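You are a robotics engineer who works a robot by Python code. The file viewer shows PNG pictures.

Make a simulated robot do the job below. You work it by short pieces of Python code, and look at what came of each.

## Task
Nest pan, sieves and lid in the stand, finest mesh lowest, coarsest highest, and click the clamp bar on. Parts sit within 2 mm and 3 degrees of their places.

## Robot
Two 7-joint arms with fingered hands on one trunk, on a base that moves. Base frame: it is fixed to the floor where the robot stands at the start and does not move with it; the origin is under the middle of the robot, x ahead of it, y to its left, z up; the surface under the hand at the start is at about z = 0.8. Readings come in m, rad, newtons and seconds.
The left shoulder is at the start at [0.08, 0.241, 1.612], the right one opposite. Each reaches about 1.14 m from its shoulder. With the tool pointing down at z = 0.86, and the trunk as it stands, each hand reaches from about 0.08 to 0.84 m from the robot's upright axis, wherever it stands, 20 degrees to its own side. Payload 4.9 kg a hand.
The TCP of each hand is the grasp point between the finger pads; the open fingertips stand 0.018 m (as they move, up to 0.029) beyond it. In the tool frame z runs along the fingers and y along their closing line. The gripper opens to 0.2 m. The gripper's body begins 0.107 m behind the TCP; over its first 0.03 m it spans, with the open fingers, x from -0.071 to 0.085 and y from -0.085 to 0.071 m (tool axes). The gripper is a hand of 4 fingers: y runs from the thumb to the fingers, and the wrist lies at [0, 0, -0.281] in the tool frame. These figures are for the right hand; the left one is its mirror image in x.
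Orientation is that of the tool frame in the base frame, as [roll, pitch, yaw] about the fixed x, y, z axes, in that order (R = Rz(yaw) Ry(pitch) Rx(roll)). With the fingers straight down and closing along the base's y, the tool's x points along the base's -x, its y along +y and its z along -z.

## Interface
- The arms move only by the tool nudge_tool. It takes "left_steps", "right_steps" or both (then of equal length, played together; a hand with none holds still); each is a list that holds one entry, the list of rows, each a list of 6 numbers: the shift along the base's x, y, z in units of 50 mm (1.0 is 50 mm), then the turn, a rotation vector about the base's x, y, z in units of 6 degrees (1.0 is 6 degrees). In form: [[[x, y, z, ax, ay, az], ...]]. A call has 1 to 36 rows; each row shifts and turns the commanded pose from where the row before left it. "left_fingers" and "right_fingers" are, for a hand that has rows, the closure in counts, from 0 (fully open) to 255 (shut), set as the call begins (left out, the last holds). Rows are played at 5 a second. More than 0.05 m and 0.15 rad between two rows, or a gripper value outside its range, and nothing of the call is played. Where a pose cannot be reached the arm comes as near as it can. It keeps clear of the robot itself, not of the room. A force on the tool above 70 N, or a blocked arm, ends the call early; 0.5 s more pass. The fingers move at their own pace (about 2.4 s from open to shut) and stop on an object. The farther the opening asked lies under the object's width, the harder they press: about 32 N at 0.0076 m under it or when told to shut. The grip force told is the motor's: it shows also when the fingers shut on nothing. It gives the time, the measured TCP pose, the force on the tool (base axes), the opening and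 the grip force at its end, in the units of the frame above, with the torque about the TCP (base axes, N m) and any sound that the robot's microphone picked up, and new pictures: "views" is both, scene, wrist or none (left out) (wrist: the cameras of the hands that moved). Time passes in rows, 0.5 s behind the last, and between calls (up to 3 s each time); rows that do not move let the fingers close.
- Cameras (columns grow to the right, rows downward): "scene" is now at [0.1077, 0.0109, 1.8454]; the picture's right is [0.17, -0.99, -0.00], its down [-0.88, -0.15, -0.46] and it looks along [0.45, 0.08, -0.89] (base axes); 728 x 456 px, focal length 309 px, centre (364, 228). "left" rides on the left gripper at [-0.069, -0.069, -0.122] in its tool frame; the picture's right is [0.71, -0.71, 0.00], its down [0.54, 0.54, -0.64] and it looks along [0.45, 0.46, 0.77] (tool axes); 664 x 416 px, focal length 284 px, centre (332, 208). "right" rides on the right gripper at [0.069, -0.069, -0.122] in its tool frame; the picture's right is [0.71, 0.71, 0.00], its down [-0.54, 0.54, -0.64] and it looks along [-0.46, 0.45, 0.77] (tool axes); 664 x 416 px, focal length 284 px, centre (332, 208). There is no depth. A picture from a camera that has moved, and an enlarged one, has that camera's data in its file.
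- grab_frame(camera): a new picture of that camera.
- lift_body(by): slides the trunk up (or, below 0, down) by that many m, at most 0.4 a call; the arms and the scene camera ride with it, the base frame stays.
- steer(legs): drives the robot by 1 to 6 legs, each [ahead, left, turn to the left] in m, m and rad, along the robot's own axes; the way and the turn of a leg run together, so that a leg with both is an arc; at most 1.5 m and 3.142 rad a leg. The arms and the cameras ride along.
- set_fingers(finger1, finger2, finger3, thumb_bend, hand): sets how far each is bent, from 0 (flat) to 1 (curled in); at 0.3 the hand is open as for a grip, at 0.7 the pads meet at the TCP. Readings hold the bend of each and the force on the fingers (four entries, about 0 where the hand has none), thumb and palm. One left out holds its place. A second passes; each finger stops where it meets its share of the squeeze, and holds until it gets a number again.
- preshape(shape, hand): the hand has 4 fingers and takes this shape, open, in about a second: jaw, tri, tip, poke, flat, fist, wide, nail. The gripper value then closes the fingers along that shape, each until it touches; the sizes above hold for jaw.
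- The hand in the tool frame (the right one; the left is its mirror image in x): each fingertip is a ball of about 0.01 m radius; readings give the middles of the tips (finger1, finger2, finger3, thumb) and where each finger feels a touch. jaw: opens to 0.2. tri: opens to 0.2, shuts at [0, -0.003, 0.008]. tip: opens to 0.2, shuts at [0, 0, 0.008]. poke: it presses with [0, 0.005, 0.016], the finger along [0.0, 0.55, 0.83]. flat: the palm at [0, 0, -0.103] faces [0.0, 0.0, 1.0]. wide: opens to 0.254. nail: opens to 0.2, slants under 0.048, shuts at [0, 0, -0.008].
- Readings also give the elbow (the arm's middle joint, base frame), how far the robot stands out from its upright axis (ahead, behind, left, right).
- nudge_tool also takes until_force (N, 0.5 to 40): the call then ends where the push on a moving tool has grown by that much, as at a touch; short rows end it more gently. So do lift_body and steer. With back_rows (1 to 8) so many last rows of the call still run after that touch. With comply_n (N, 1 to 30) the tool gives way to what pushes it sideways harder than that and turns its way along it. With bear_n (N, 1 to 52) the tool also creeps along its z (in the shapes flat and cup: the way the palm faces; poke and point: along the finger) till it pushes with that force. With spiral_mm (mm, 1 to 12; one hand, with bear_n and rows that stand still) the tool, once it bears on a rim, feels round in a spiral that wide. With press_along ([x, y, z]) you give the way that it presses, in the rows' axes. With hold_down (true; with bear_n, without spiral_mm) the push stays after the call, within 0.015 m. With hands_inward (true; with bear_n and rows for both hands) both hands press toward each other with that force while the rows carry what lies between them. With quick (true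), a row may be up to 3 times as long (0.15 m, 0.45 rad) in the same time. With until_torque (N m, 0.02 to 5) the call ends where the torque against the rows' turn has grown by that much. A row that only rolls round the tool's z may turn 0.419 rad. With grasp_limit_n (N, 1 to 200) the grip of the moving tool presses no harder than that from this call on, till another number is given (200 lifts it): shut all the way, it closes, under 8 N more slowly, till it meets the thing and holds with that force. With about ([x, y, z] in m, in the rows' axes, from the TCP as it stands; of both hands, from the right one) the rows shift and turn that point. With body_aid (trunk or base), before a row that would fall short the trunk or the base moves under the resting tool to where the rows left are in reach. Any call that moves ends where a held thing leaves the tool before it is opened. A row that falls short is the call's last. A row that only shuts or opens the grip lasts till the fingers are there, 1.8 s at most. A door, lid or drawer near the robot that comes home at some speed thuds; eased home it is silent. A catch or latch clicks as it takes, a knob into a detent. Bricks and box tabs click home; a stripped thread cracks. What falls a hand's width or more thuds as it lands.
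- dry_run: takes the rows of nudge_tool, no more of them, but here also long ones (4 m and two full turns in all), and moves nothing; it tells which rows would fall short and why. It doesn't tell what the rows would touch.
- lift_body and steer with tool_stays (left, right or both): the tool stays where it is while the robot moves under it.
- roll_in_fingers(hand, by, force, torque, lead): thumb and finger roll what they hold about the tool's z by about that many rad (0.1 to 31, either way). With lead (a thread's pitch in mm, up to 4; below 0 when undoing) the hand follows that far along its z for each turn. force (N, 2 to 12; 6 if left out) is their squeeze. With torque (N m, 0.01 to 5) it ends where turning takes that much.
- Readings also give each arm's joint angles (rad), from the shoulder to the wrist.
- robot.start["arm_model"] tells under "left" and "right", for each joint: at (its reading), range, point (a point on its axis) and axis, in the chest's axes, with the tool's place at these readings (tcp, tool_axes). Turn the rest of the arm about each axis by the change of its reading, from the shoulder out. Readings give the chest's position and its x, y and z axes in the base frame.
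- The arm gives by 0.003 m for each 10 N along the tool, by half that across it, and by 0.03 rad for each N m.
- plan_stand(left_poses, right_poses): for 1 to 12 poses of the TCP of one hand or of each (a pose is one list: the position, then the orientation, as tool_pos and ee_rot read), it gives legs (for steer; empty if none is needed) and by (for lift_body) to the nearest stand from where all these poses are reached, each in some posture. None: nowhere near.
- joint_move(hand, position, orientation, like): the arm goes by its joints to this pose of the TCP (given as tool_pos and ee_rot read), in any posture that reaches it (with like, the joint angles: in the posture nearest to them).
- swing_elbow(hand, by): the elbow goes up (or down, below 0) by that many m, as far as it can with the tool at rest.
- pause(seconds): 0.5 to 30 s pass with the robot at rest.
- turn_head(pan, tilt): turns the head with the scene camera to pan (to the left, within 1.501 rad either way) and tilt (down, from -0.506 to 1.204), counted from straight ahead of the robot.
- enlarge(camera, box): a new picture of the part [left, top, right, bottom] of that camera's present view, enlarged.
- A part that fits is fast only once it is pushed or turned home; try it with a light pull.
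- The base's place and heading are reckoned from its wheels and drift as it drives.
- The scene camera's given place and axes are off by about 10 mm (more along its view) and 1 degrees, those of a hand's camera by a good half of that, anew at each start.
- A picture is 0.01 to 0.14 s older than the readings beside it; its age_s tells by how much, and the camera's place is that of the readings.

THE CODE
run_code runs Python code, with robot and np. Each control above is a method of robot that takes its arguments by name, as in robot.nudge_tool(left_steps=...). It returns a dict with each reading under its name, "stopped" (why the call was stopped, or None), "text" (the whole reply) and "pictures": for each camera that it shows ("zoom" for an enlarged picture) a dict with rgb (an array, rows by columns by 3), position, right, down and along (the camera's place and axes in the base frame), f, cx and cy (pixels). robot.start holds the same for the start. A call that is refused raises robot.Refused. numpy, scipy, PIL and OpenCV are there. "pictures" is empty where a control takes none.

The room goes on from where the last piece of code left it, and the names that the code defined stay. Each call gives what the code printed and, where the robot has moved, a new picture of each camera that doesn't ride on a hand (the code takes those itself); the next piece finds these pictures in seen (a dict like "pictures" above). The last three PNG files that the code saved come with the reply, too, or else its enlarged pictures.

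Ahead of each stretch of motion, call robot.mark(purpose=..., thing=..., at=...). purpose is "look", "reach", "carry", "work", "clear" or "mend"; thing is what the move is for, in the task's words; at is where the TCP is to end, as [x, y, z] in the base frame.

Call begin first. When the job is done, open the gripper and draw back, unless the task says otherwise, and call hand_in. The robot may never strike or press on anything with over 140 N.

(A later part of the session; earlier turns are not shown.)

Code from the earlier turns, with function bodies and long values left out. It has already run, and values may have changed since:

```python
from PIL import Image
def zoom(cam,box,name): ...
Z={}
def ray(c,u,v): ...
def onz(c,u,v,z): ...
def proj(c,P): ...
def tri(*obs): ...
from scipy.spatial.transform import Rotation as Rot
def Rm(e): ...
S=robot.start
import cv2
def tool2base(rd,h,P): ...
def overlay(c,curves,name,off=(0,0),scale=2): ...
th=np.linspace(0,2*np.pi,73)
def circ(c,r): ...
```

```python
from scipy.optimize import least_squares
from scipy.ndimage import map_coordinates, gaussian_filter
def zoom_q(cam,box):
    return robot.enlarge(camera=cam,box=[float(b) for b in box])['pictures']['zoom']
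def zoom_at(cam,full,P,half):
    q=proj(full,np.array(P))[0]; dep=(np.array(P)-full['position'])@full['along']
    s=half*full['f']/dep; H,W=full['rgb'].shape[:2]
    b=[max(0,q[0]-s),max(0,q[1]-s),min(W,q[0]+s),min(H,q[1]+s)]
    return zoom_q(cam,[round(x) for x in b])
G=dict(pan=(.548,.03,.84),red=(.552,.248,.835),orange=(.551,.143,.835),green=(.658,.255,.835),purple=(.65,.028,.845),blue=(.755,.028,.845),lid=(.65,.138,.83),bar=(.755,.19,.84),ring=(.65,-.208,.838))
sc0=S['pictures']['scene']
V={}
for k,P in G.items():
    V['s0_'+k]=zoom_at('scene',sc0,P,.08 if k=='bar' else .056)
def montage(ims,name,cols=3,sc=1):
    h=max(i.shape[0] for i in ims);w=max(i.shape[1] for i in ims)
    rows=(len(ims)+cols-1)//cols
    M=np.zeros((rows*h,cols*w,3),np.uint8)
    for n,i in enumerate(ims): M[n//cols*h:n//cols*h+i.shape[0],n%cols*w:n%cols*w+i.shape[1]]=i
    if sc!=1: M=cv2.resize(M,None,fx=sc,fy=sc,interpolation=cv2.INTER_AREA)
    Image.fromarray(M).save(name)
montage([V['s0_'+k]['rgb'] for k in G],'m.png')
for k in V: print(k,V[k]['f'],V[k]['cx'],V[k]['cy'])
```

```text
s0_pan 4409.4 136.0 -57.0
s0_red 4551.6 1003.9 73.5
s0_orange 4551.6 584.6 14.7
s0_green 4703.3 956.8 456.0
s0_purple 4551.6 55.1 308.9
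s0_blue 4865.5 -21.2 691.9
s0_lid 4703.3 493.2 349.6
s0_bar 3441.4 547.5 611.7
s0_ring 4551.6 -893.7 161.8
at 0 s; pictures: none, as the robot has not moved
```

View /workdir/runs/start0/m.png

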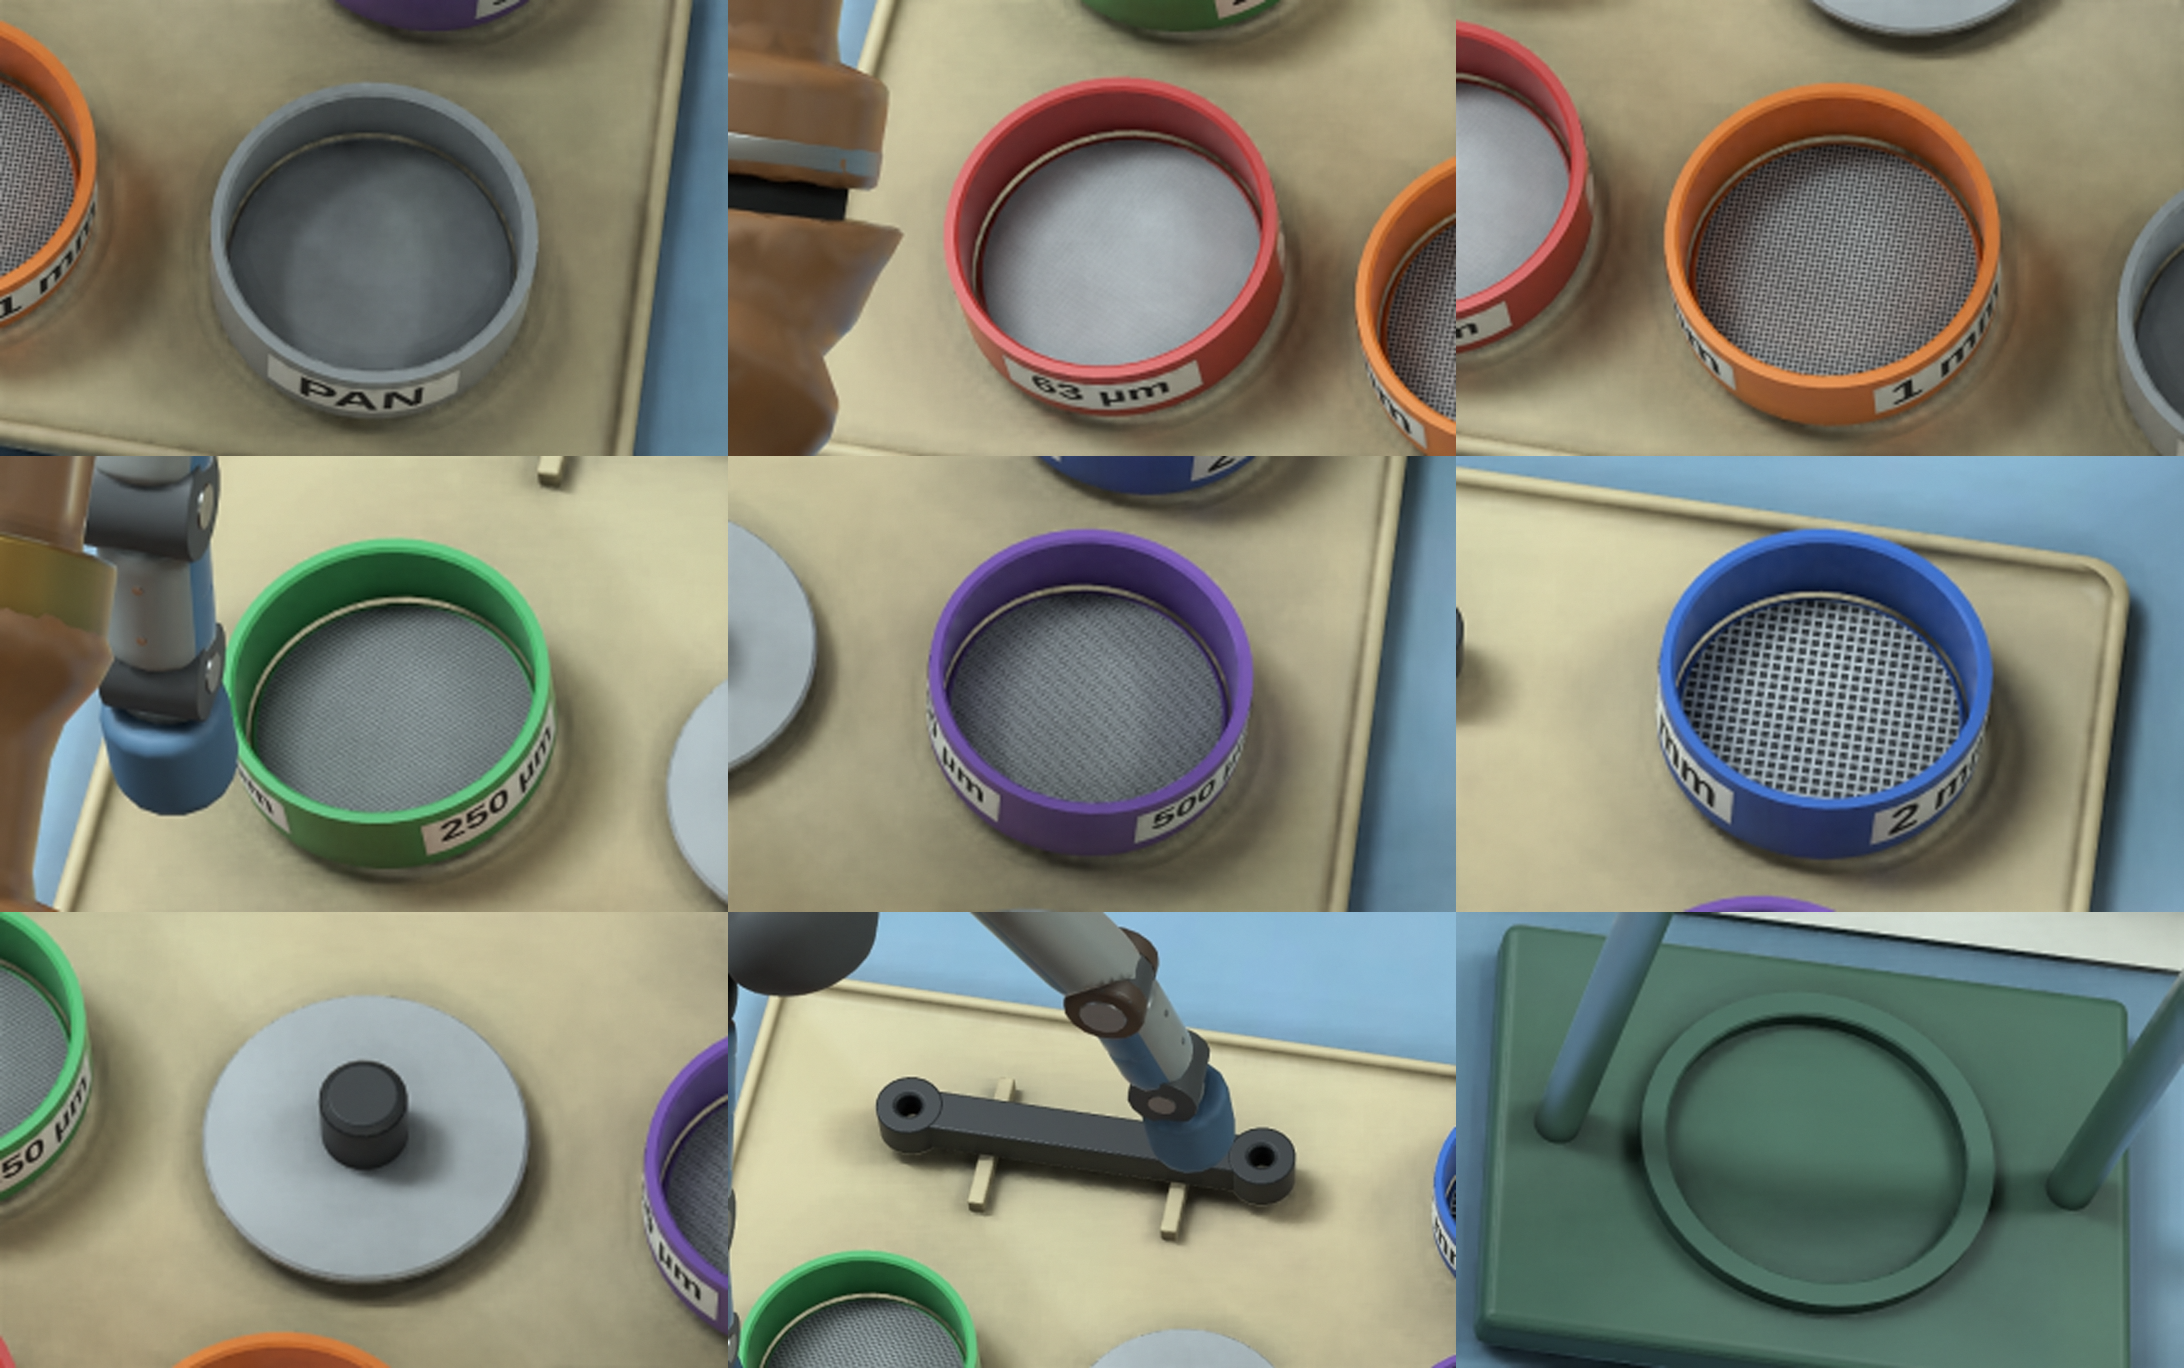

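```python
from scipy.optimize import minimize
CAL={c:np.zeros(6) for c in ('scene','left','right')}
def axes(c):
    A=np.c_[c['right'],c['down'],c['along']]
    U,_,Vt=np.linalg.svd(A); return U@Vt
def cor(c,cal=None):
    p=(CAL if cal is None else cal)[c['cam']]
    A=c.get('A0')
    if A is None: A=c['A0']=axes(c)
    B=A@Rot.from_rotvec(p[:3]).as_matrix()
    d=dict(c); d['position']=np.array(c['position'])+A@p[3:]; d['right'],d['down'],d['along']=B.T
    return d
def prep(c,sig):
    key='g%.1f'%sig
    if key not in c:
        im=c['rgb'].astype(np.float32)
        c[key]=np.stack([gaussian_filter(im[...,i],sig) for i in range(3)])
    return c[key]
def samp(I,q):
    return np.stack([map_coordinates(I[i],[q[...,1]-.5,q[...,0]-.5],order=1,mode='nearest') for i in range(3)],-1)
def cpts(C,r,t,Rc=None):
    r=np.asarray(r,float)
    L=np.stack([r*np.cos(t),r*np.sin(t),0*r*t],-1)
    if Rc is not None: L=L@Rc.T
    return np.array(C)+L
def inside(c,q,m=3):
    H,W=c['rgb'].shape[:2]; return (q[...,0]>m)&(q[...,0]<W-m)&(q[...,1]>m)&(q[...,1]<H-m)
def escore(c,cc,C,rs,t,sig,dl,Rc=None):
    I=prep(c,sig); s=0
    for r in rs:
        a=proj(cc,cpts(C,r-dl,t,Rc)); b=proj(cc,cpts(C,r+dl,t,Rc))
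        g=np.linalg.norm(samp(I,a)-samp(I,b),axis=-1)*inside(c,a)
        s+=np.sqrt(g).mean()
    return s
def coarse(c,C,rs,win=.012,step=.001,scales=(1.,),sig=1.5,dl=.0007,t=None,Rc=None):
    cc=cor(c); t=np.linspace(0,2*np.pi,72,endpoint=False) if t is None else t
    best=(-1,None)
    for s in scales:
        for dx in np.arange(-win,win+1e-9,step):
            for dy in np.arange(-win,win+1e-9,step):
                v=escore(c,cc,np.array(C)+[dx,dy,0],np.array(rs)*s,t,sig,dl,Rc)
                if v>best[0]: best=(v,(dx,dy,s))
    x0=np.array(best[1])*[1e3,1e3,40]
    r=minimize(lambda p:-escore(c,cc,np.array(C)+[p[0]/1e3,p[1]/1e3,0],np.array(rs)*p[2]/40,t,sig,dl*.7,Rc),x0,method='Nelder-Mead',options=dict(initial_simplex=x0+np.r_[np.zeros((1,3)),np.eye(3)*.4],xatol=.02,fatol=1e-3))
    return np.array(C)+[r.x[0]/1e3,r.x[1]/1e3,0],r.x[2]/40
def edges(c,C,r,w=.0011,n=120,sig=1.0,thr=6,t=None,Rc=None):
    cc=cor(c); I=prep(c,sig)
    t=np.linspace(0,2*np.pi,n,endpoint=False) if t is None else t
    rr=r+np.linspace(-w,w,45)
    P=cpts(C,rr[None,:],t[:,None],Rc); q=proj(cc,P.reshape(-1,3)).reshape(len(t),45,2)
    col=samp(I,q); ds=np.linalg.norm(np.gradient(q,axis=1),axis=-1)
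    g=np.linalg.norm(np.gradient(col,axis=1),axis=-1)/ds
    out=[]
    for i in range(len(t)):
        j=g[i].argmax()
        if 2<j<42 and g[i,j]>thr*.3 and inside(c,q[i,j]):
            m=(g[i]>.8*g[i,j]); a=j;b=j
            while a>0 and m[a-1]: a-=1
            while b<44 and m[b+1]: b+=1
            ww=g[i,a:b+1]-.8*g[i,j]
            out.append((q[i,a:b+1]*ww[:,None]).sum(0)/ww.sum())
    return np.array(out).reshape(-1,2)
def back(cc,q,z,Rc=None,C=None):
    d=cc['along']+np.outer((q[:,0]-cc['cx'])/cc['f'],cc['right'])+np.outer((q[:,1]-cc['cy'])/cc['f'],cc['down'])
    if Rc is None: return cc['position']+d*((z-cc['position'][2])/d[:,2])[:,None]
    n=Rc[:,2]; return cc['position']+d*(((np.array(C)-cc['position'])@n)/(d@n))[:,None]
def fitc(P):
    f=lambda p:np.hypot(P[:,0]-p[0],P[:,1]-p[1])-p[2]
    m=P.mean(0); r=least_squares(f,[m[0],m[1],np.hypot(*(P[:,:2]-m[:2]).T).mean()],loss='cauchy',f_scale=.0002,x_scale=.001)
    return r.x,np.median(np.abs(r.fun))
def draw(c,pts=(),curves=()):
    im=np.ascontiguousarray(c['rgb']).copy(); cc=cor(c)
    for P,col in curves:
        q=proj(cc,P)-.5
        if len(q)==1: cv2.circle(im,tuple(int(x) for x in np.round(q[0])),3,col,1)
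        else: cv2.polylines(im,[np.round(q*16).astype(np.int32)],False,col,1,cv2.LINE_AA,4)
    for q in pts:
        for u in q: cv2.circle(im,(int(round((u[0]-.5)*16)),int(round((u[1]-.5)*16))),16,(255,255,0),-1,cv2.LINE_AA,4)
    return im
for k in V: V[k]['cam']='scene'
sc0['cam']='scene';Z['l0']['cam']='left';Z['r0']['cam']='right'
for k in ('red','orange','green'):
    V['l0_'+k]=zoom_at('left',Z['l0'],G[k],.062); V['l0_'+k]['cam']='left'
for k in ('blue','purple','lid','ring','green','bar'):
    V['r0_'+k]=zoom_at('right',Z['r0'],G[k],.085 if k=='bar' else .07); V['r0_'+k]['cam']='right'
OBS=[]; ims=[]
RS=dict(ring=(.0373,.0436),lid=(.04,))
for key,c in V.items():
    k=key.split('_')[1]
    if k=='bar': continue
    rs=RS.get(k,(.037,.0403))
    C,s=coarse(c,G[k],rs,win=.016,step=.0013,scales=(.96,1,1.04),sig=2)
    pts=[]
    for i,r_ in enumerate(rs):
        q=edges(c,C,r_*s,sig=1.5); pts.append(q)
        OBS.append((key,k,i,q))
        print(key,i,len(q),*fitc(back(cor(c),q,C[2])))
    ims.append(draw(c,pts))
montage(ims,'m.png',cols=4,sc=.7)
```

```text
s0_pan 0 120 [0.5468 0.0282 0.0371] 7.038445789027403e-05
s0_pan 1 119 [0.5473 0.0281 0.0406] 4.0602066236884726e-05
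s0_red 0 117 [0.5519 0.2441 0.0378] 0.00010504464858653723
s0_red 1 119 [0.5518 0.2437 0.0407] 4.03357326847556e-05
s0_orange 0 118 [0.5509 0.1403 0.0372] 7.307381359618684e-05
s0_orange 1 117 [0.5513 0.1403 0.0408] 3.803931498767843e-05
s0_green 0 113 [0.6582 0.2511 0.0373] 9.108450849271144e-05
s0_green 1 106 [0.6589 0.2512 0.0407] 4.708408781666992e-05
s0_purple 0 118 [0.6527 0.0285 0.037 ] 0.00012993332040294597
s0_purple 1 104 [0.6533 0.0283 0.0404] 4.133926135388433e-05
s0_blue 0 109 [0.759  0.0281 0.0369] 0.00011182338483312071
s0_blue 1 110 [0.7597 0.028  0.0404] 5.132864050414951e-05
s0_lid 0 120 [0.65   0.1377 0.04  ] 0.0001329833581273608
s0_ring 0 120 [ 0.6494 -0.2082  0.037 ] 7.669443144675894e-05
s0_ring 1 120 [ 0.6499 -0.2084  0.0432] 5.5091880989531494e-05
l0_red 0 115 [0.5512 0.2547 0.0375] 7.736015366792415e-05
l0_red 1 109 [0.5507 0.2548 0.0412] 8.63406306670228e-05
l0_orange 0 117 [0.5516 0.1502 0.0375] 6.325694232490325e-05
l0_orange 1 102 [0.5511 0.1501 0.0412] 6.37704943941414e-05
l0_green 0 118 [0.6597 0.2643 0.0383] 0.00018407879179438077
l0_green 1 117 [0.659  0.2641 0.0414] 4.990691688743637e-05
r0_blue 0 109 [0.7583 0.0362 0.0379] 0.0001136019250120579
r0_blue 1 119 [0.7584 0.0361 0.0406] 8.452933577297872e-05
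r0_purple 0 115 [0.6511 0.0359 0.038 ] 0.00013618077983846427
r0_purple 1 112 [0.6511 0.0359 0.0407] 6.115021724523509e-05
r0_lid 0 118 [0.6503 0.1405 0.0392] 8.385802206038392e-05
r0_ring 0 111 [ 0.6527 -0.2059  0.0374] 7.555466542943923e-05
r0_ring 1 112 [ 0.6527 -0.2056  0.0433] 4.666516758375719e-05
r0_green 0 62 [0.6498 0.2713 0.0377] 0.00013583758814404712
r0_green 1 68 [0.6494 0.2718 0.0411] 7.20502427200495e-05
at 0 s; pictures: none, as the robot has not moved
```

View /workdir/runs/start0/m.png

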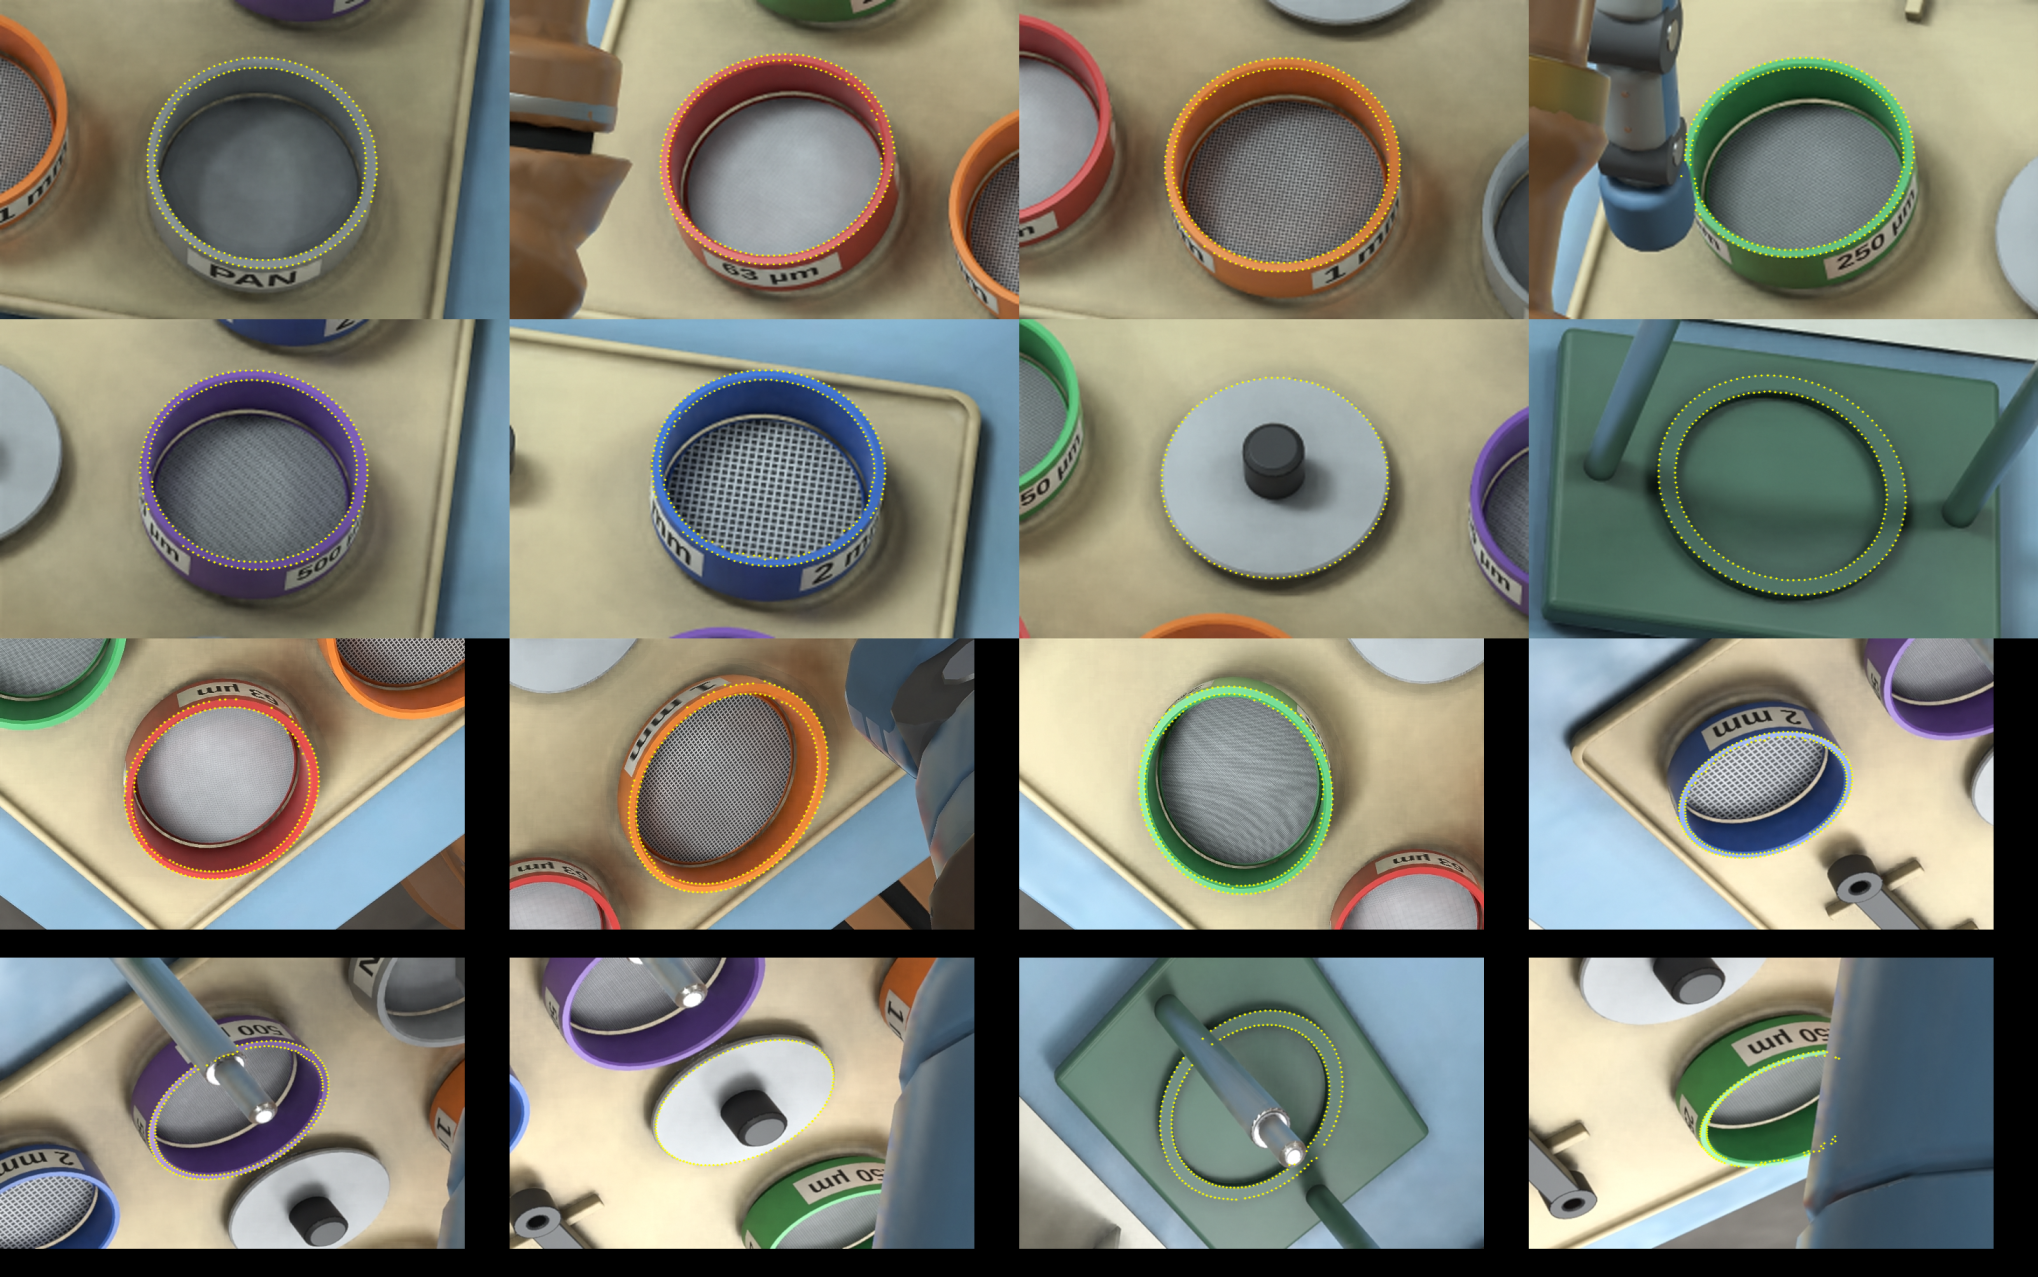

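```python
ims=[];FT={}
for h,full in (('left',Z['l0']),('right',Z['r0'])):
    tips=tool2base(S,h,S[h+'_fingertips'])
    for i in range(4):
        for cam,fu in ((h,full),('scene',sc0)):
            q=proj(fu,tips[i])[0]
            if (tips[i]-fu['position'])@fu['along']>0 and inside(fu,q,20):
                c=zoom_at(cam,fu,tips[i],.025); c['cam']=cam
                FT[(h,i,cam)]=c
                d=(tips[i]-c['position']); d/=np.linalg.norm(d); a=np.cross(d,[0,0,1]);a/=np.linalg.norm(a);b=np.cross(d,a)
                ims.append(draw(c,curves=[(tips[i]+.01*(np.outer(np.cos(th),a)+np.outer(np.sin(th),b)),(255,0,0))]))
                print(len(ims),h,i,cam,proj(c,tips[i]),c['f'])
montage(ims,'ft.png',cols=3)
```

```text
1 left 0 left [[332.1727 131.0757]] 1272.5
2 left 0 scene [[365.5588 228.1212]] 4950.9
3 left 1 left [[332.636  208.2575]] 1766.2
4 left 1 scene [[363.8038 225.1474]] 4950.9
5 left 2 left [[332.4317 207.509 ]] 1766.2
6 left 2 scene [[362.9165 230.272 ]] 4950.9
7 left 3 left [[330.9283 132.8549]] 1258.9
8 left 3 scene [[362.9677 224.3576]] 4950.9
9 right 0 right [[331.7246 147.6536]] 1207.5
10 right 0 scene [[363.4929 227.5198]] 4950.9
11 right 1 right [[333.0495 207.2104]] 1766.2
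12 right 1 scene [[367.5434 224.3928]] 4950.9
13 right 2 right [[332.8646 205.7356]] 1766.2
14 right 2 scene [[368.2277 229.1331]] 4950.9
15 right 3 right [[332.2363 144.7257]] 1220.0
16 right 3 scene [[367.1365 231.8757]] 4950.9
at 0 s; pictures: none, as the robot has not moved
```

View /workdir/runs/start0/ft.png

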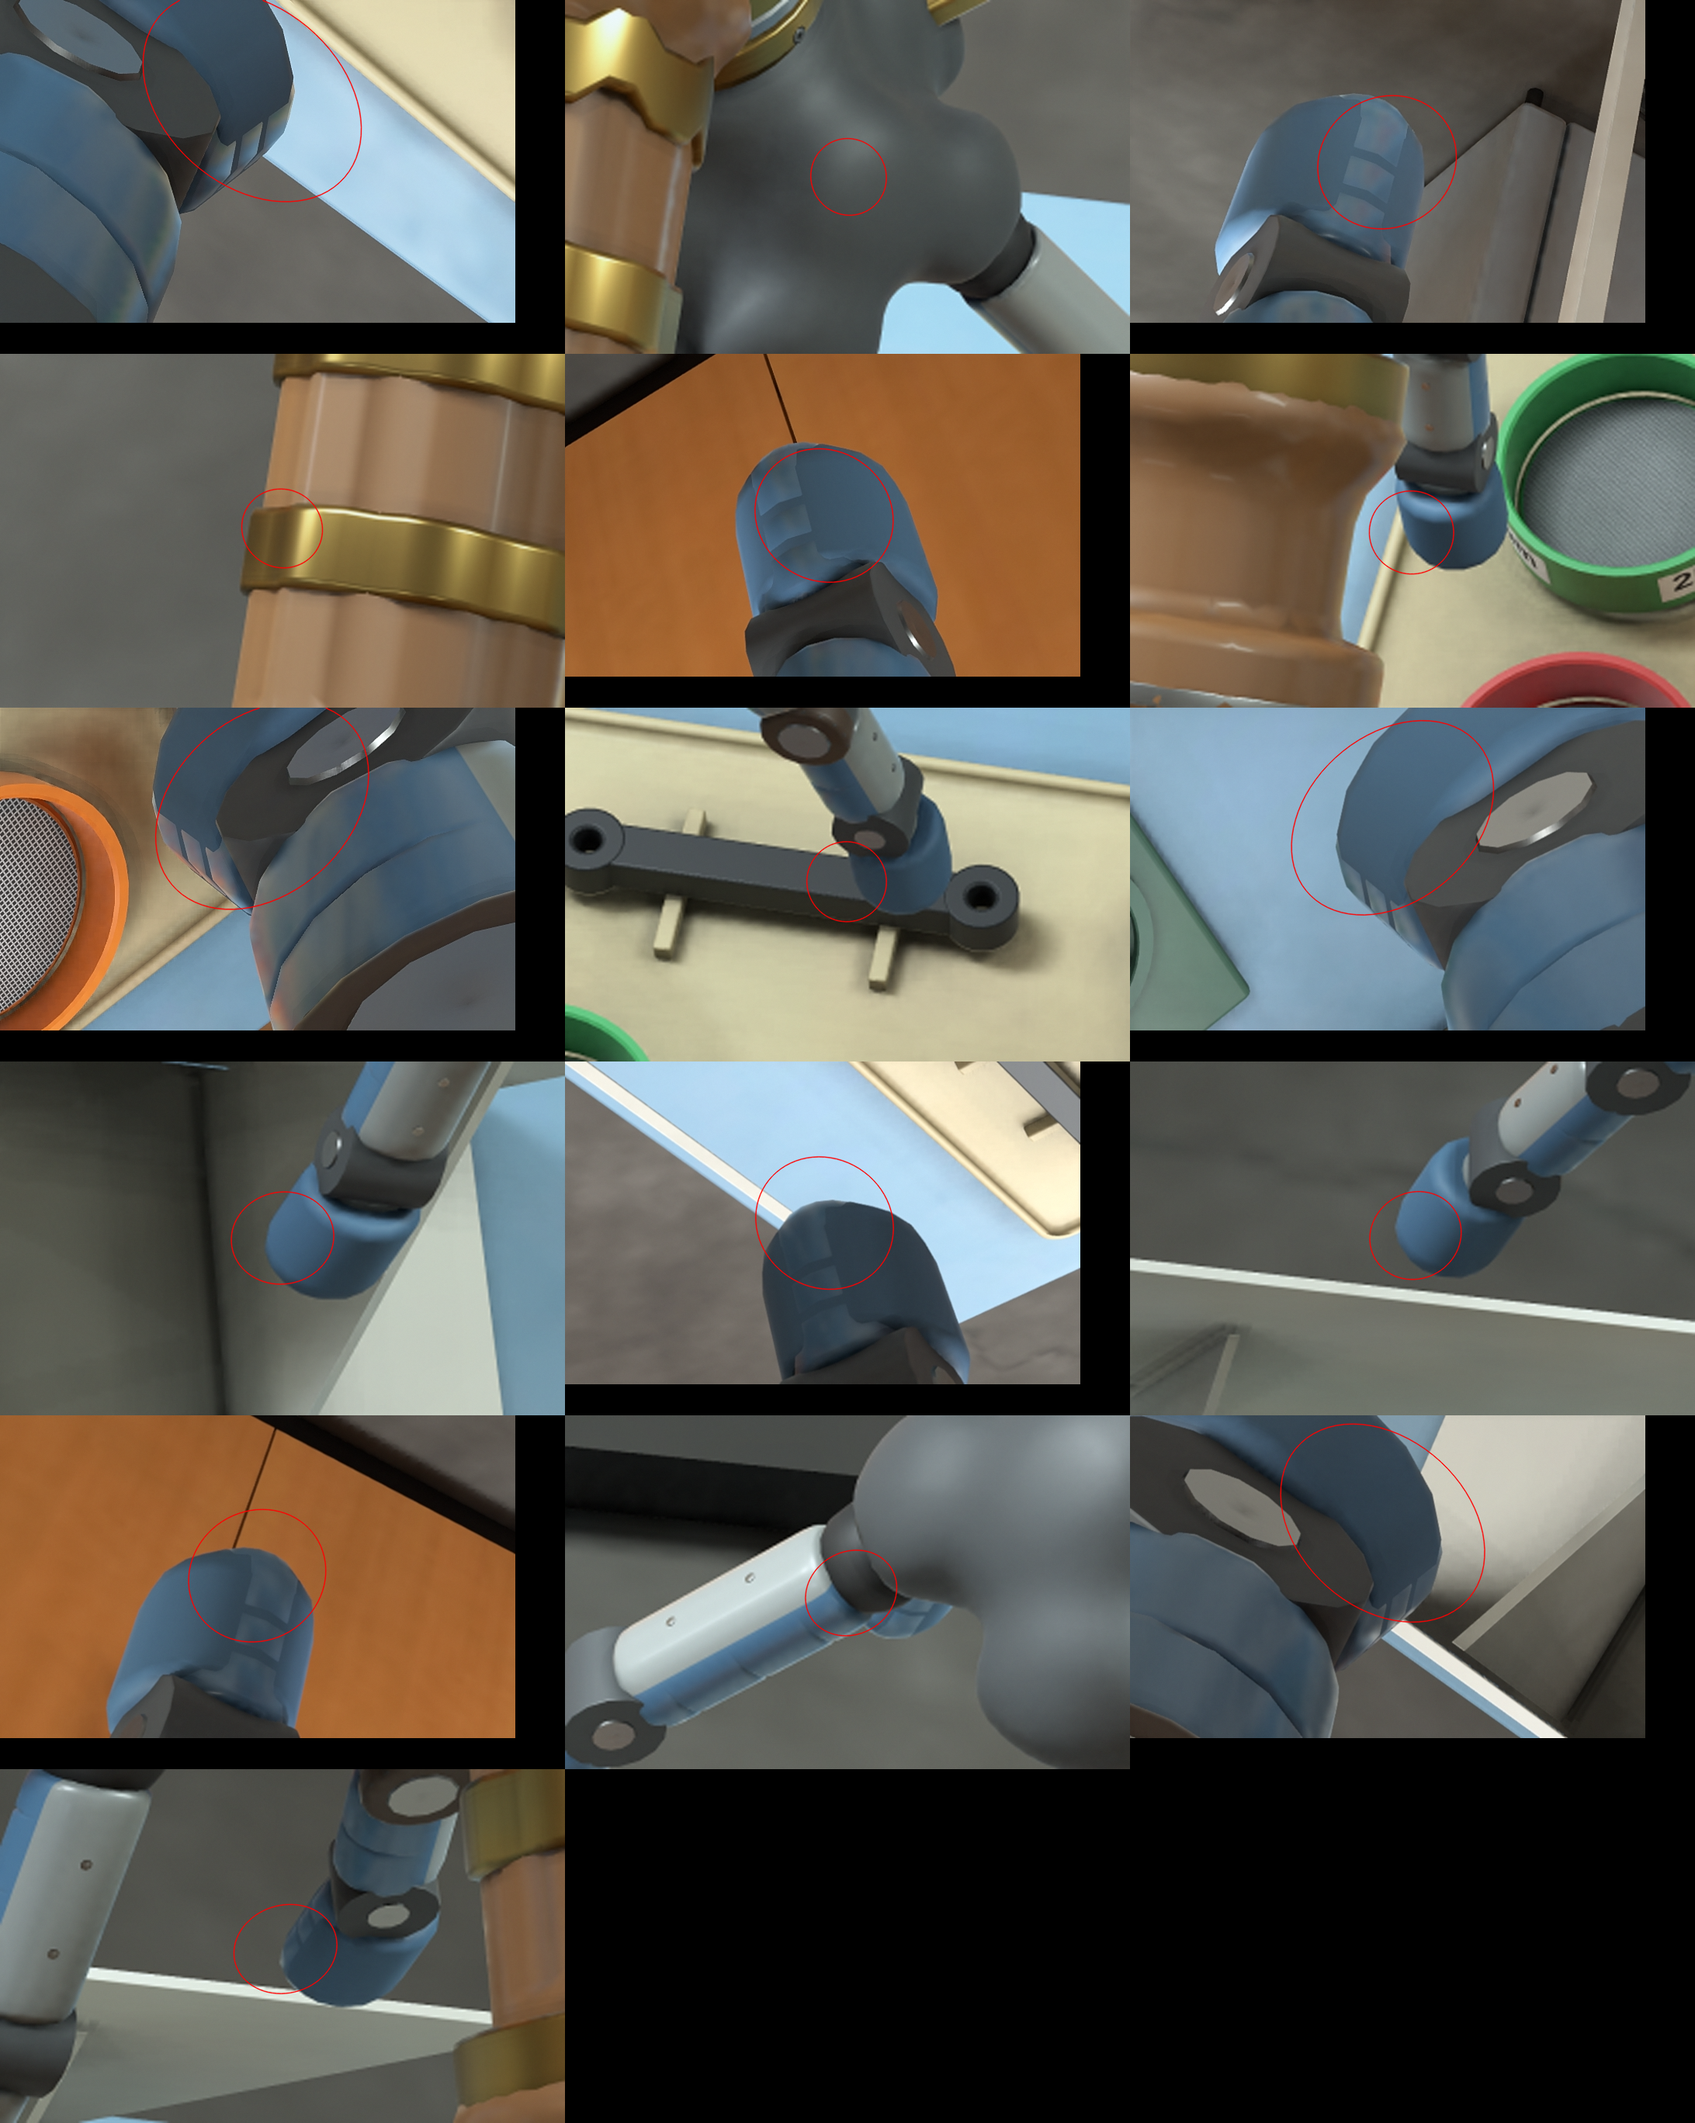

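```python
def tl(n,x,y): 
    n-=1; return (x/.788-n%3*728, y/.788-n//3*456)
TIPOBS=[(('left',1,'left'),tl(3,1357,178)),(('left',2,'left'),tl(5,834,530)),(('right',1,'right'),tl(11,858,1303)),(('right',2,'right'),tl(13,232,1655)),
(('left',2,'scene'),tl(6,1476,530)),(('left',3,'scene'),tl(8,916,878)),(('right',0,'scene'),tl(10,330,1262)),(('right',1,'scene'),tl(12,1472,1243)),(('right',3,'scene'),tl(16,348,1978))]
for k,cam in (('s','scene'),('c','scene'),('r1','right'),('r2','right'),('r3','right')): Z[k]['cam']=cam; V[k]=Z[k]
PT=[('s','pLt',261,41),('r1','pLt',486,396),('s','pRt',597,84),('r3','pRt',381,290),
    ('s','pLs',249,73),('r1','pLs',463,368),('s','pRs',577,116),('r3','pRs',349,250),
    ('c','hR',346,147),('r2','hR',296,280),('c','hL',89,109),('r2','hL',375,359),('c','knob',287,327),('r2','knob',459,215)]
X=dict(zs=[.84],Rs=[.0405],zr=[.835],Rr=[.0433],zl=[.83],Rl=[.04],tip=[0,-.002],pL=[.65,-.144],pR=[.653,-.269],zt=[1.028],zsh=[1.004],hR=[.756,.129],hL=[.755,.254],zb=[.84],zk=[.85])
for k in G:
    if k!='bar': X[k]=list(G[k][:2])
for c in CAL: X['cal_'+c]=list(CAL[c])
X={k:np.array(v,float) for k,v in X.items()}
CIRC=[(key,k,q[::3]) for key,k,i,q in OBS if (i==1 or k=='lid')]
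def unpack(x):
    o={};n=0
    for k,v in X.items(): o[k]=x[n:n+len(v)];n+=len(v)
    return o
def pt3(o,n):
    if n in('pLt','pRt'): return np.r_[o[n[:2]],o['zt']]
    if n in('pLs','pRs'): return np.r_[o[n[:2]],o['zsh']]
    if n in('hR','hL'): return np.r_[o[n],o['zb']]
    if n=='knob': return np.r_[o['lid'],o['zk']]
def resid(x,verbose=False):
    o=unpack(x); cal={c:o['cal_'+c] for c in CAL}; r=[]
    for key,k,q in CIRC:
        z,R={'ring':(o['zr'],o['Rr']),'lid':(o['zl'],o['Rl'])}.get(k,(o['zs'],o['Rs']))
        P=back(cor(V[key],cal),q,z[0]); e=np.hypot(*(P[:,:2]-o[k]).T)-R[0]
        r.append(e/(.001 if k=='lid' else .0005))
        if verbose: print(key,(np.median(np.abs(e))*1e3).round(2),end='; ')
    for key,n,u,v in PT:
        cc=cor(V[key],cal);P=pt3(o,n); e=(proj(cc,P)[0]-[u,v])/cc['f']*((P-cc['position'])@cc['along'])
        r.append(e/.0006)
        if verbose: print(key,n,(e*1e3).round(1),end='; ')
    for (h,i,cam),uv in TIPOBS:
        t=np.array(S[h+'_fingertips'][i]); t[:2]=np.round(t[:2]/.11)*(.1098+o['tip'][0]); t[2]=.008+o['tip'][1]
        P=tool2base(S,h,t)[0]; cc=cor(FT[(h,i,cam)],cal); e=(proj(cc,P)[0]-uv)/cc['f']*((P-cc['position'])@cc['along'])
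        r.append(e/.001)
        if verbose: print(h,i,cam,(e*1e3).round(1),end='; ')
    r.append(o['tip']/.003)
    r.append(cal['scene']/np.array([.012,.012,.012,.007,.007,.012]))
    for c in('left','right'): r.append(cal[c]/np.array([.007,.007,.007,.004,.004,.006]))
    return np.concatenate(r)
def solve(f=None):
    global X
    f=f or resid
    x0=np.concatenate(list(X.values()))
    s=least_squares(f,x0,loss='soft_l1',x_scale=.001)
    sd=np.sqrt(np.diag(np.linalg.pinv(s.jac.T@s.jac)))
    f(s.x,True);print()
    SD=unpack(sd);X=unpack(s.x)
    for c in CAL: CAL[c]=X['cal_'+c].copy()
    for k in X: print(k,X[k],SD[k])
solve()
```

```text
s0_pan 0.04; s0_red 0.04; s0_orange 0.04; s0_green 0.05; s0_purple 0.03; s0_blue 0.04; s0_lid 0.29; s0_ring 0.03; l0_red 0.05; l0_orange 0.02; l0_green 0.05; r0_blue 0.04; r0_purple 0.07; r0_lid 0.31; r0_ring 0.05; r0_green 0.21; s pLt [0.3 0.1]; r1 pLt [-0.1 -0.1]; s pRt [ 0.2 -0.1]; r3 pRt [ 0.2 -0.3]; s pLs [-0.3  0.2]; r1 pLs [-0.   0.2]; s pRs [-0.2 -0.3]; r3 pRs [-0.  0.]; c hR [0.2 0.1]; r2 hR [0.1 0.3]; c hL [-0.1  0.7]; r2 hL [-0.4  0.2]; c knob [-0.3  0.3]; r2 knob [0.  0.2]; left 1 left [ 0.3 -0.2]; left 2 left [-0.6 -0.1]; right 1 right [0.1 0.2]; right 2 right [-0.   0.5]; left 2 scene [ 0.5 -0.1]; left 3 scene [-0.4  0.6]; right 0 scene [0.5 0. ]; right 1 scene [-0.2 -0.1]; right 3 scene [0.1 0.5]; 
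zs [0.8383] [0.0034]
Rs [0.0409] [0.0001]
zr [0.8256] [0.0034]
Rr [0.0439] [0.0001]
zl [0.8182] [0.0034]
Rl [0.0403] [0.0001]
tip [ 0.0025 -0.0028] [0.0005 0.0033]
pL [ 0.6525 -0.1365] [0.0007 0.0006]
pR [ 0.6559 -0.2641] [0.0008 0.0006]
zt [1.0182] [0.0034]
zsh [0.9942] [0.0034]
hR [0.7605 0.1432] [0.0009 0.001 ]
hL [0.7594 0.2715] [0.001  0.0012]
zb [0.828] [0.0035]
zk [0.8368] [0.0035]
pan [0.5436 0.0386] [0.0006 0.0005]
red [0.5443 0.2546] [0.0007 0.0008]
orange [0.5445 0.151 ] [0.0007 0.0007]
green [0.6516 0.2632] [0.0007 0.0009]
purple [0.653  0.0399] [0.0006 0.0006]
blue [0.7608 0.0405] [0.0007 0.0007]
lid [0.6519 0.1515] [0.0007 0.0008]
ring [ 0.6542 -0.2007] [0.0008 0.0005]
cal_scene [ 0.0017 -0.0076 -0.0064 -0.0035  0.0043 -0.0072] [0.0017 0.0024 0.0014 0.0026 0.0023 0.0032]
cal_left [-0.0082  0.0043  0.0063  0.0031  0.0012  0.0035] [0.0035 0.0034 0.002  0.0011 0.0023 0.0027]
cal_right [-0.008  -0.0008  0.0011  0.0007 -0.0055  0.0055] [0.0015 0.0014 0.0015 0.0008 0.0022 0.0027]
at 0 s; pictures: none, as the robot has not moved
```

```python
Z['bins']=zoom('scene',[415,150,600,305],'bins.png');Z['bins']['cam']='scene'
c=cor(Z['bins'])
cur=[]
for x in np.arange(.45,.9,.05): cur.append((np.array([[x,-.1,.8],[x,-.8,.8]]),(255,0,0)))
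for y in np.arange(-.1,-.8,-.05): cur.append((np.array([[.45,y,.8],[.85,y,.8]]),(255,0,0)))
Image.fromarray(draw(Z['bins'],curves=cur)).save('bins.png')
# wall height
for key in ('r0_blue','r0_purple','s0_orange','s0_red','s0_pan','s0_green','s0_blue','l0_red'):
    k=key.split('_')[1];c=V[key];cc=cor(c);I=prep(c,1.0)
    a0=np.arctan2(*(cc['position'][:2]-X[k])[::-1]); t=a0+np.linspace(-.9,.9,50)
    hs=np.arange(.018,.04,.0002)
    col=np.array([samp(I,proj(cc,cpts(np.r_[X[k],X['zs']-h],X['Rs'][0],t))) for h in hs])
    g=np.linalg.norm(np.gradient(col,axis=0),axis=-1).mean(1)
    pk=[(round(hs[i],4),round(float(g[i]),1)) for i in range(1,len(g)-1) if g[i]>g[i-1] and g[i]>g[i+1] and g[i]>.25*g.max()]
    print(key,pk)
cur=[]
C=np.r_[X['blue'],X['zs']]
Image.fromarray(cv2.resize(V['r0_blue']['rgb'],None,fx=2,fy=2,interpolation=cv2.INTER_CUBIC)).save('b.png')
Image.fromarray(cv2.resize(V['r0_bar']['rgb'],None,fx=2,fy=2,interpolation=cv2.INTER_CUBIC)).save('c.png')
```

```text
r0_blue [(np.float64(0.0194), 11.6), (np.float64(0.0238), 4.2), (np.float64(0.027), 4.4), (np.float64(0.0312), 3.1)]
r0_purple [(np.float64(0.0196), 4.2), (np.float64(0.024), 2.5), (np.float64(0.0268), 1.8)]
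s0_orange [(np.float64(0.02), 3.7), (np.float64(0.0238), 2.9), (np.float64(0.028), 1.6), (np.float64(0.0304), 1.3), (np.float64(0.0318), 1.3), (np.float64(0.033), 1.4)]
s0_red [(np.float64(0.0198), 6.6), (np.float64(0.024), 4.3), (np.float64(0.0274), 1.9), (np.float64(0.0328), 1.7)]
s0_pan [(np.float64(0.0184), 2.9), (np.float64(0.02), 4.0), (np.float64(0.0236), 1.6)]
s0_green [(np.float64(0.0196), 6.4), (np.float64(0.024), 3.2), (np.float64(0.0266), 2.4), (np.float64(0.0316), 2.4)]
s0_blue [(np.float64(0.0196), 6.1), (np.float64(0.024), 4.1), (np.float64(0.0276), 2.5), (np.float64(0.028), 2.5), (np.float64(0.0284), 2.5), (np.float64(0.0296), 2.6), (np.float64(0.0306), 2.7)]
l0_red [(np.float64(0.0198), 5.7), (np.float64(0.0236), 3.8), (np.float64(0.0282), 1.7), (np.float64(0.0292), 1.7)]
at 0 s; pictures: bins.png, b.png, c.png
```

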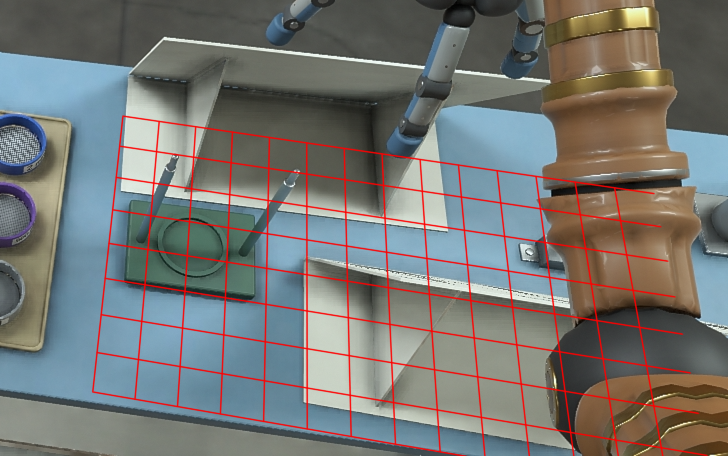

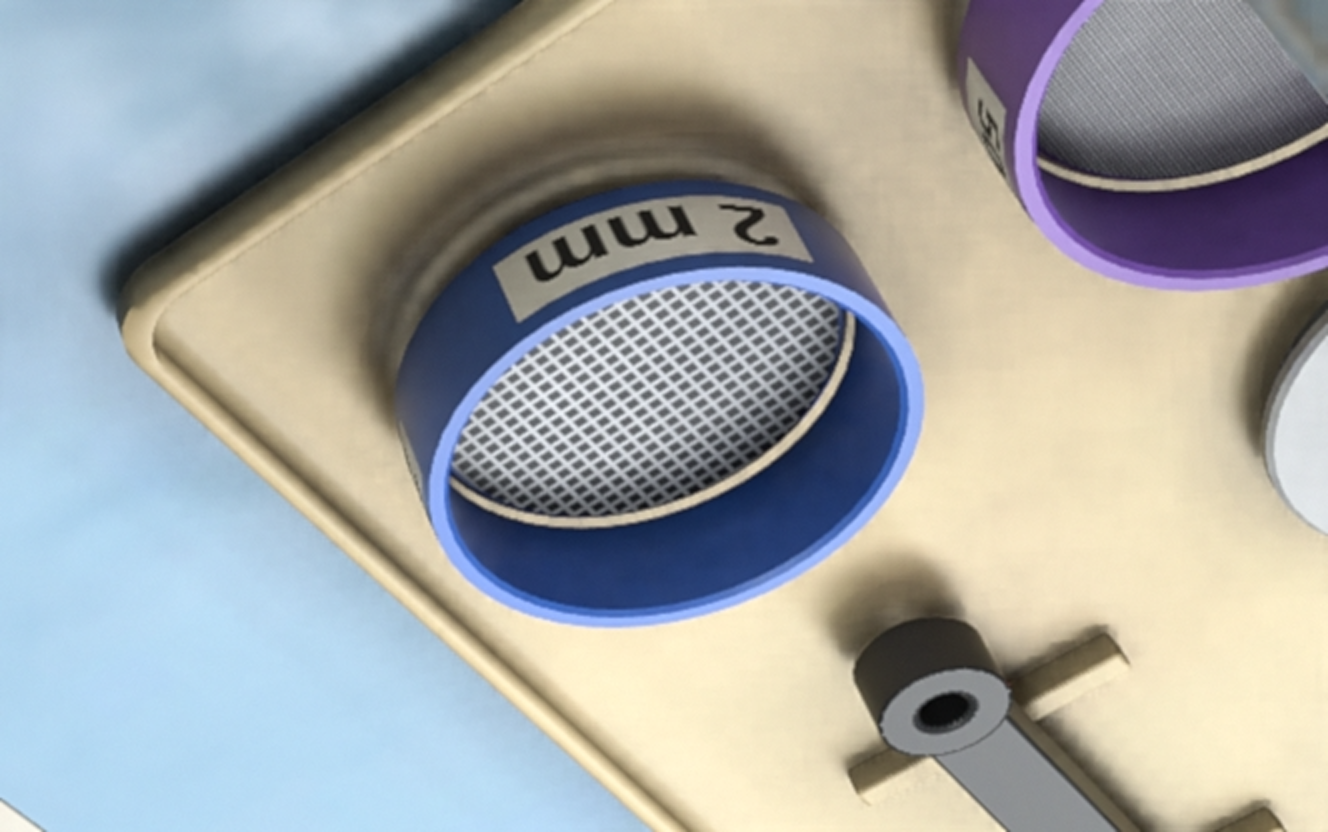

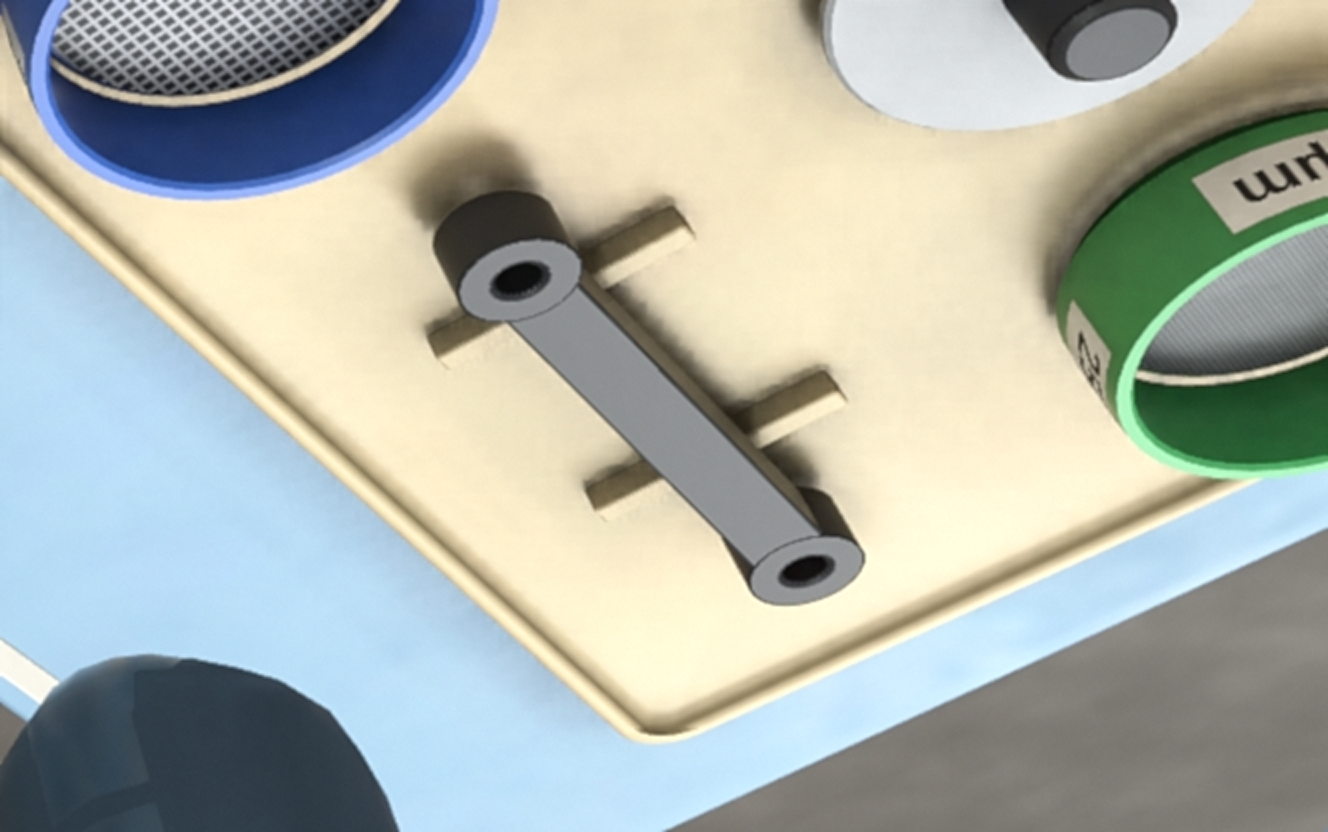

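```python
cs=cor(Z['bins']);cr=cor(Z['r0'])
print('far easel top-left',tri((cs,163,38),(cr,368,222)))
print('far easel base near-left',tri((cs,121,190),(cr,416,147)))
for z in (.8,.9,1.0,1.05): print(z,onz(cs,308,259,z),onz(cs,462,293,z),onz(cs,375,283,z),onz(cor(sc0),684,270,z))
def Rdown(yaw_deg,tilt_deg=0):
    # yaw: azimuth of tool +y; tilt: fingers lean toward +y
    a=np.radians(yaw_deg); t=np.radians(tilt_deg)
    f=np.array([np.cos(a),np.sin(a),0]); z=np.array([0,0,-1.])*np.cos(t)+f*np.sin(t)
    y=f*np.cos(t)+np.array([0,0,1.])*np.sin(t); return np.c_[np.cross(y,z),y,z]
def pose(rd,h='left'): return np.array(rd[h+'_tool_pos']),Rm(rd[h+'_ee_rot'])
def rows_from(seq):
    out=[]
    for (p0,R0),(p1,R1) in zip(seq[:-1],seq[1:]):
        out.append(list((np.array(p1)-p0)/.05)+list(Rot.from_matrix(R1@R0.T).as_rotvec()/np.radians(6)))
    return [[float(x) for x in r] for r in out]
print(Rdown(90).round(3),Rm(S['left_ee_rot']).round(3))
seq=[pose(S),([.52,.015,.90],Rdown(45,5)),([.52,.015,.843],Rdown(45,5)),([.52,.0,.89],Rdown(45,5)),([.52,-.2,.88],Rdown(1.5,5)),([.62,-.2,.87],Rdown(1.5,5)),([.62,-.2,.855],Rdown(1.5,5)),
 ([.654,-.2,.92],Rdown(45)),([.654,-.2,1.07],Rdown(45)),([.76,.04,1.0],Rdown(45)),([.76,.04,.835],Rdown(45)),([.76,.207,.83],Rdown(0)),([.654,-.2,1.05],Rdown(0))]
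d=robot.dry_run(left_steps=[rows_from(seq)])
print(d['text'])
d=robot.dry_run(right_steps=[rows_from([pose(S,'right'),([.69,-.46,1.125],Rdown(135))])])
print(d['text'])
```

```text
far easel top-left (array([ 0.8522, -0.126 ,  0.9445]), [0.0165, 0.0165])
far easel base near-left (array([ 0.7303, -0.1073,  0.8037]), [0.0008, 0.0008])
0.8 [ 0.6726 -0.3513  0.8   ] [ 0.6587 -0.5401  0.8   ] [ 0.6535 -0.4339  0.8   ] [ 0.6673 -1.0325  0.8   ]
0.9 [ 0.618  -0.3166  0.9   ] [ 0.6055 -0.4874  0.9   ] [ 0.6008 -0.3913  0.9   ] [ 0.6132 -0.9329  0.9   ]
1.0 [ 0.5635 -0.2819  1.    ] [ 0.5523 -0.4347  1.    ] [ 0.5481 -0.3488  1.    ] [ 0.5592 -0.8333  1.    ]
1.05 [ 0.5362 -0.2645  1.05  ] [ 0.5257 -0.4084  1.05  ] [ 0.5217 -0.3275  1.05  ] [ 0.5322 -0.7835  1.05  ]
[[-1.  0.  0.]
 [ 0.  1.  0.]
 [ 0.  0. -1.]] [[-1.     0.001 -0.002]
 [ 0.001  1.     0.001]
 [ 0.002  0.001 -1.   ]]
every row is in reach
left fingertips at the last pose, as now bent (base frame): [[0.652, -0.309, 1.043], [0.762, -0.199, 1.043], [0.652, -0.089, 1.043], [0.542, -0.199, 1.043]]
every row is in reach
right fingertips at the last pose, as now bent (base frame): [[0.612, -0.537, 1.118], [0.612, -0.382, 1.118], [0.766, -0.382, 1.119], [0.767, -0.537, 1.118]]
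at 0 s; pictures: scene
```

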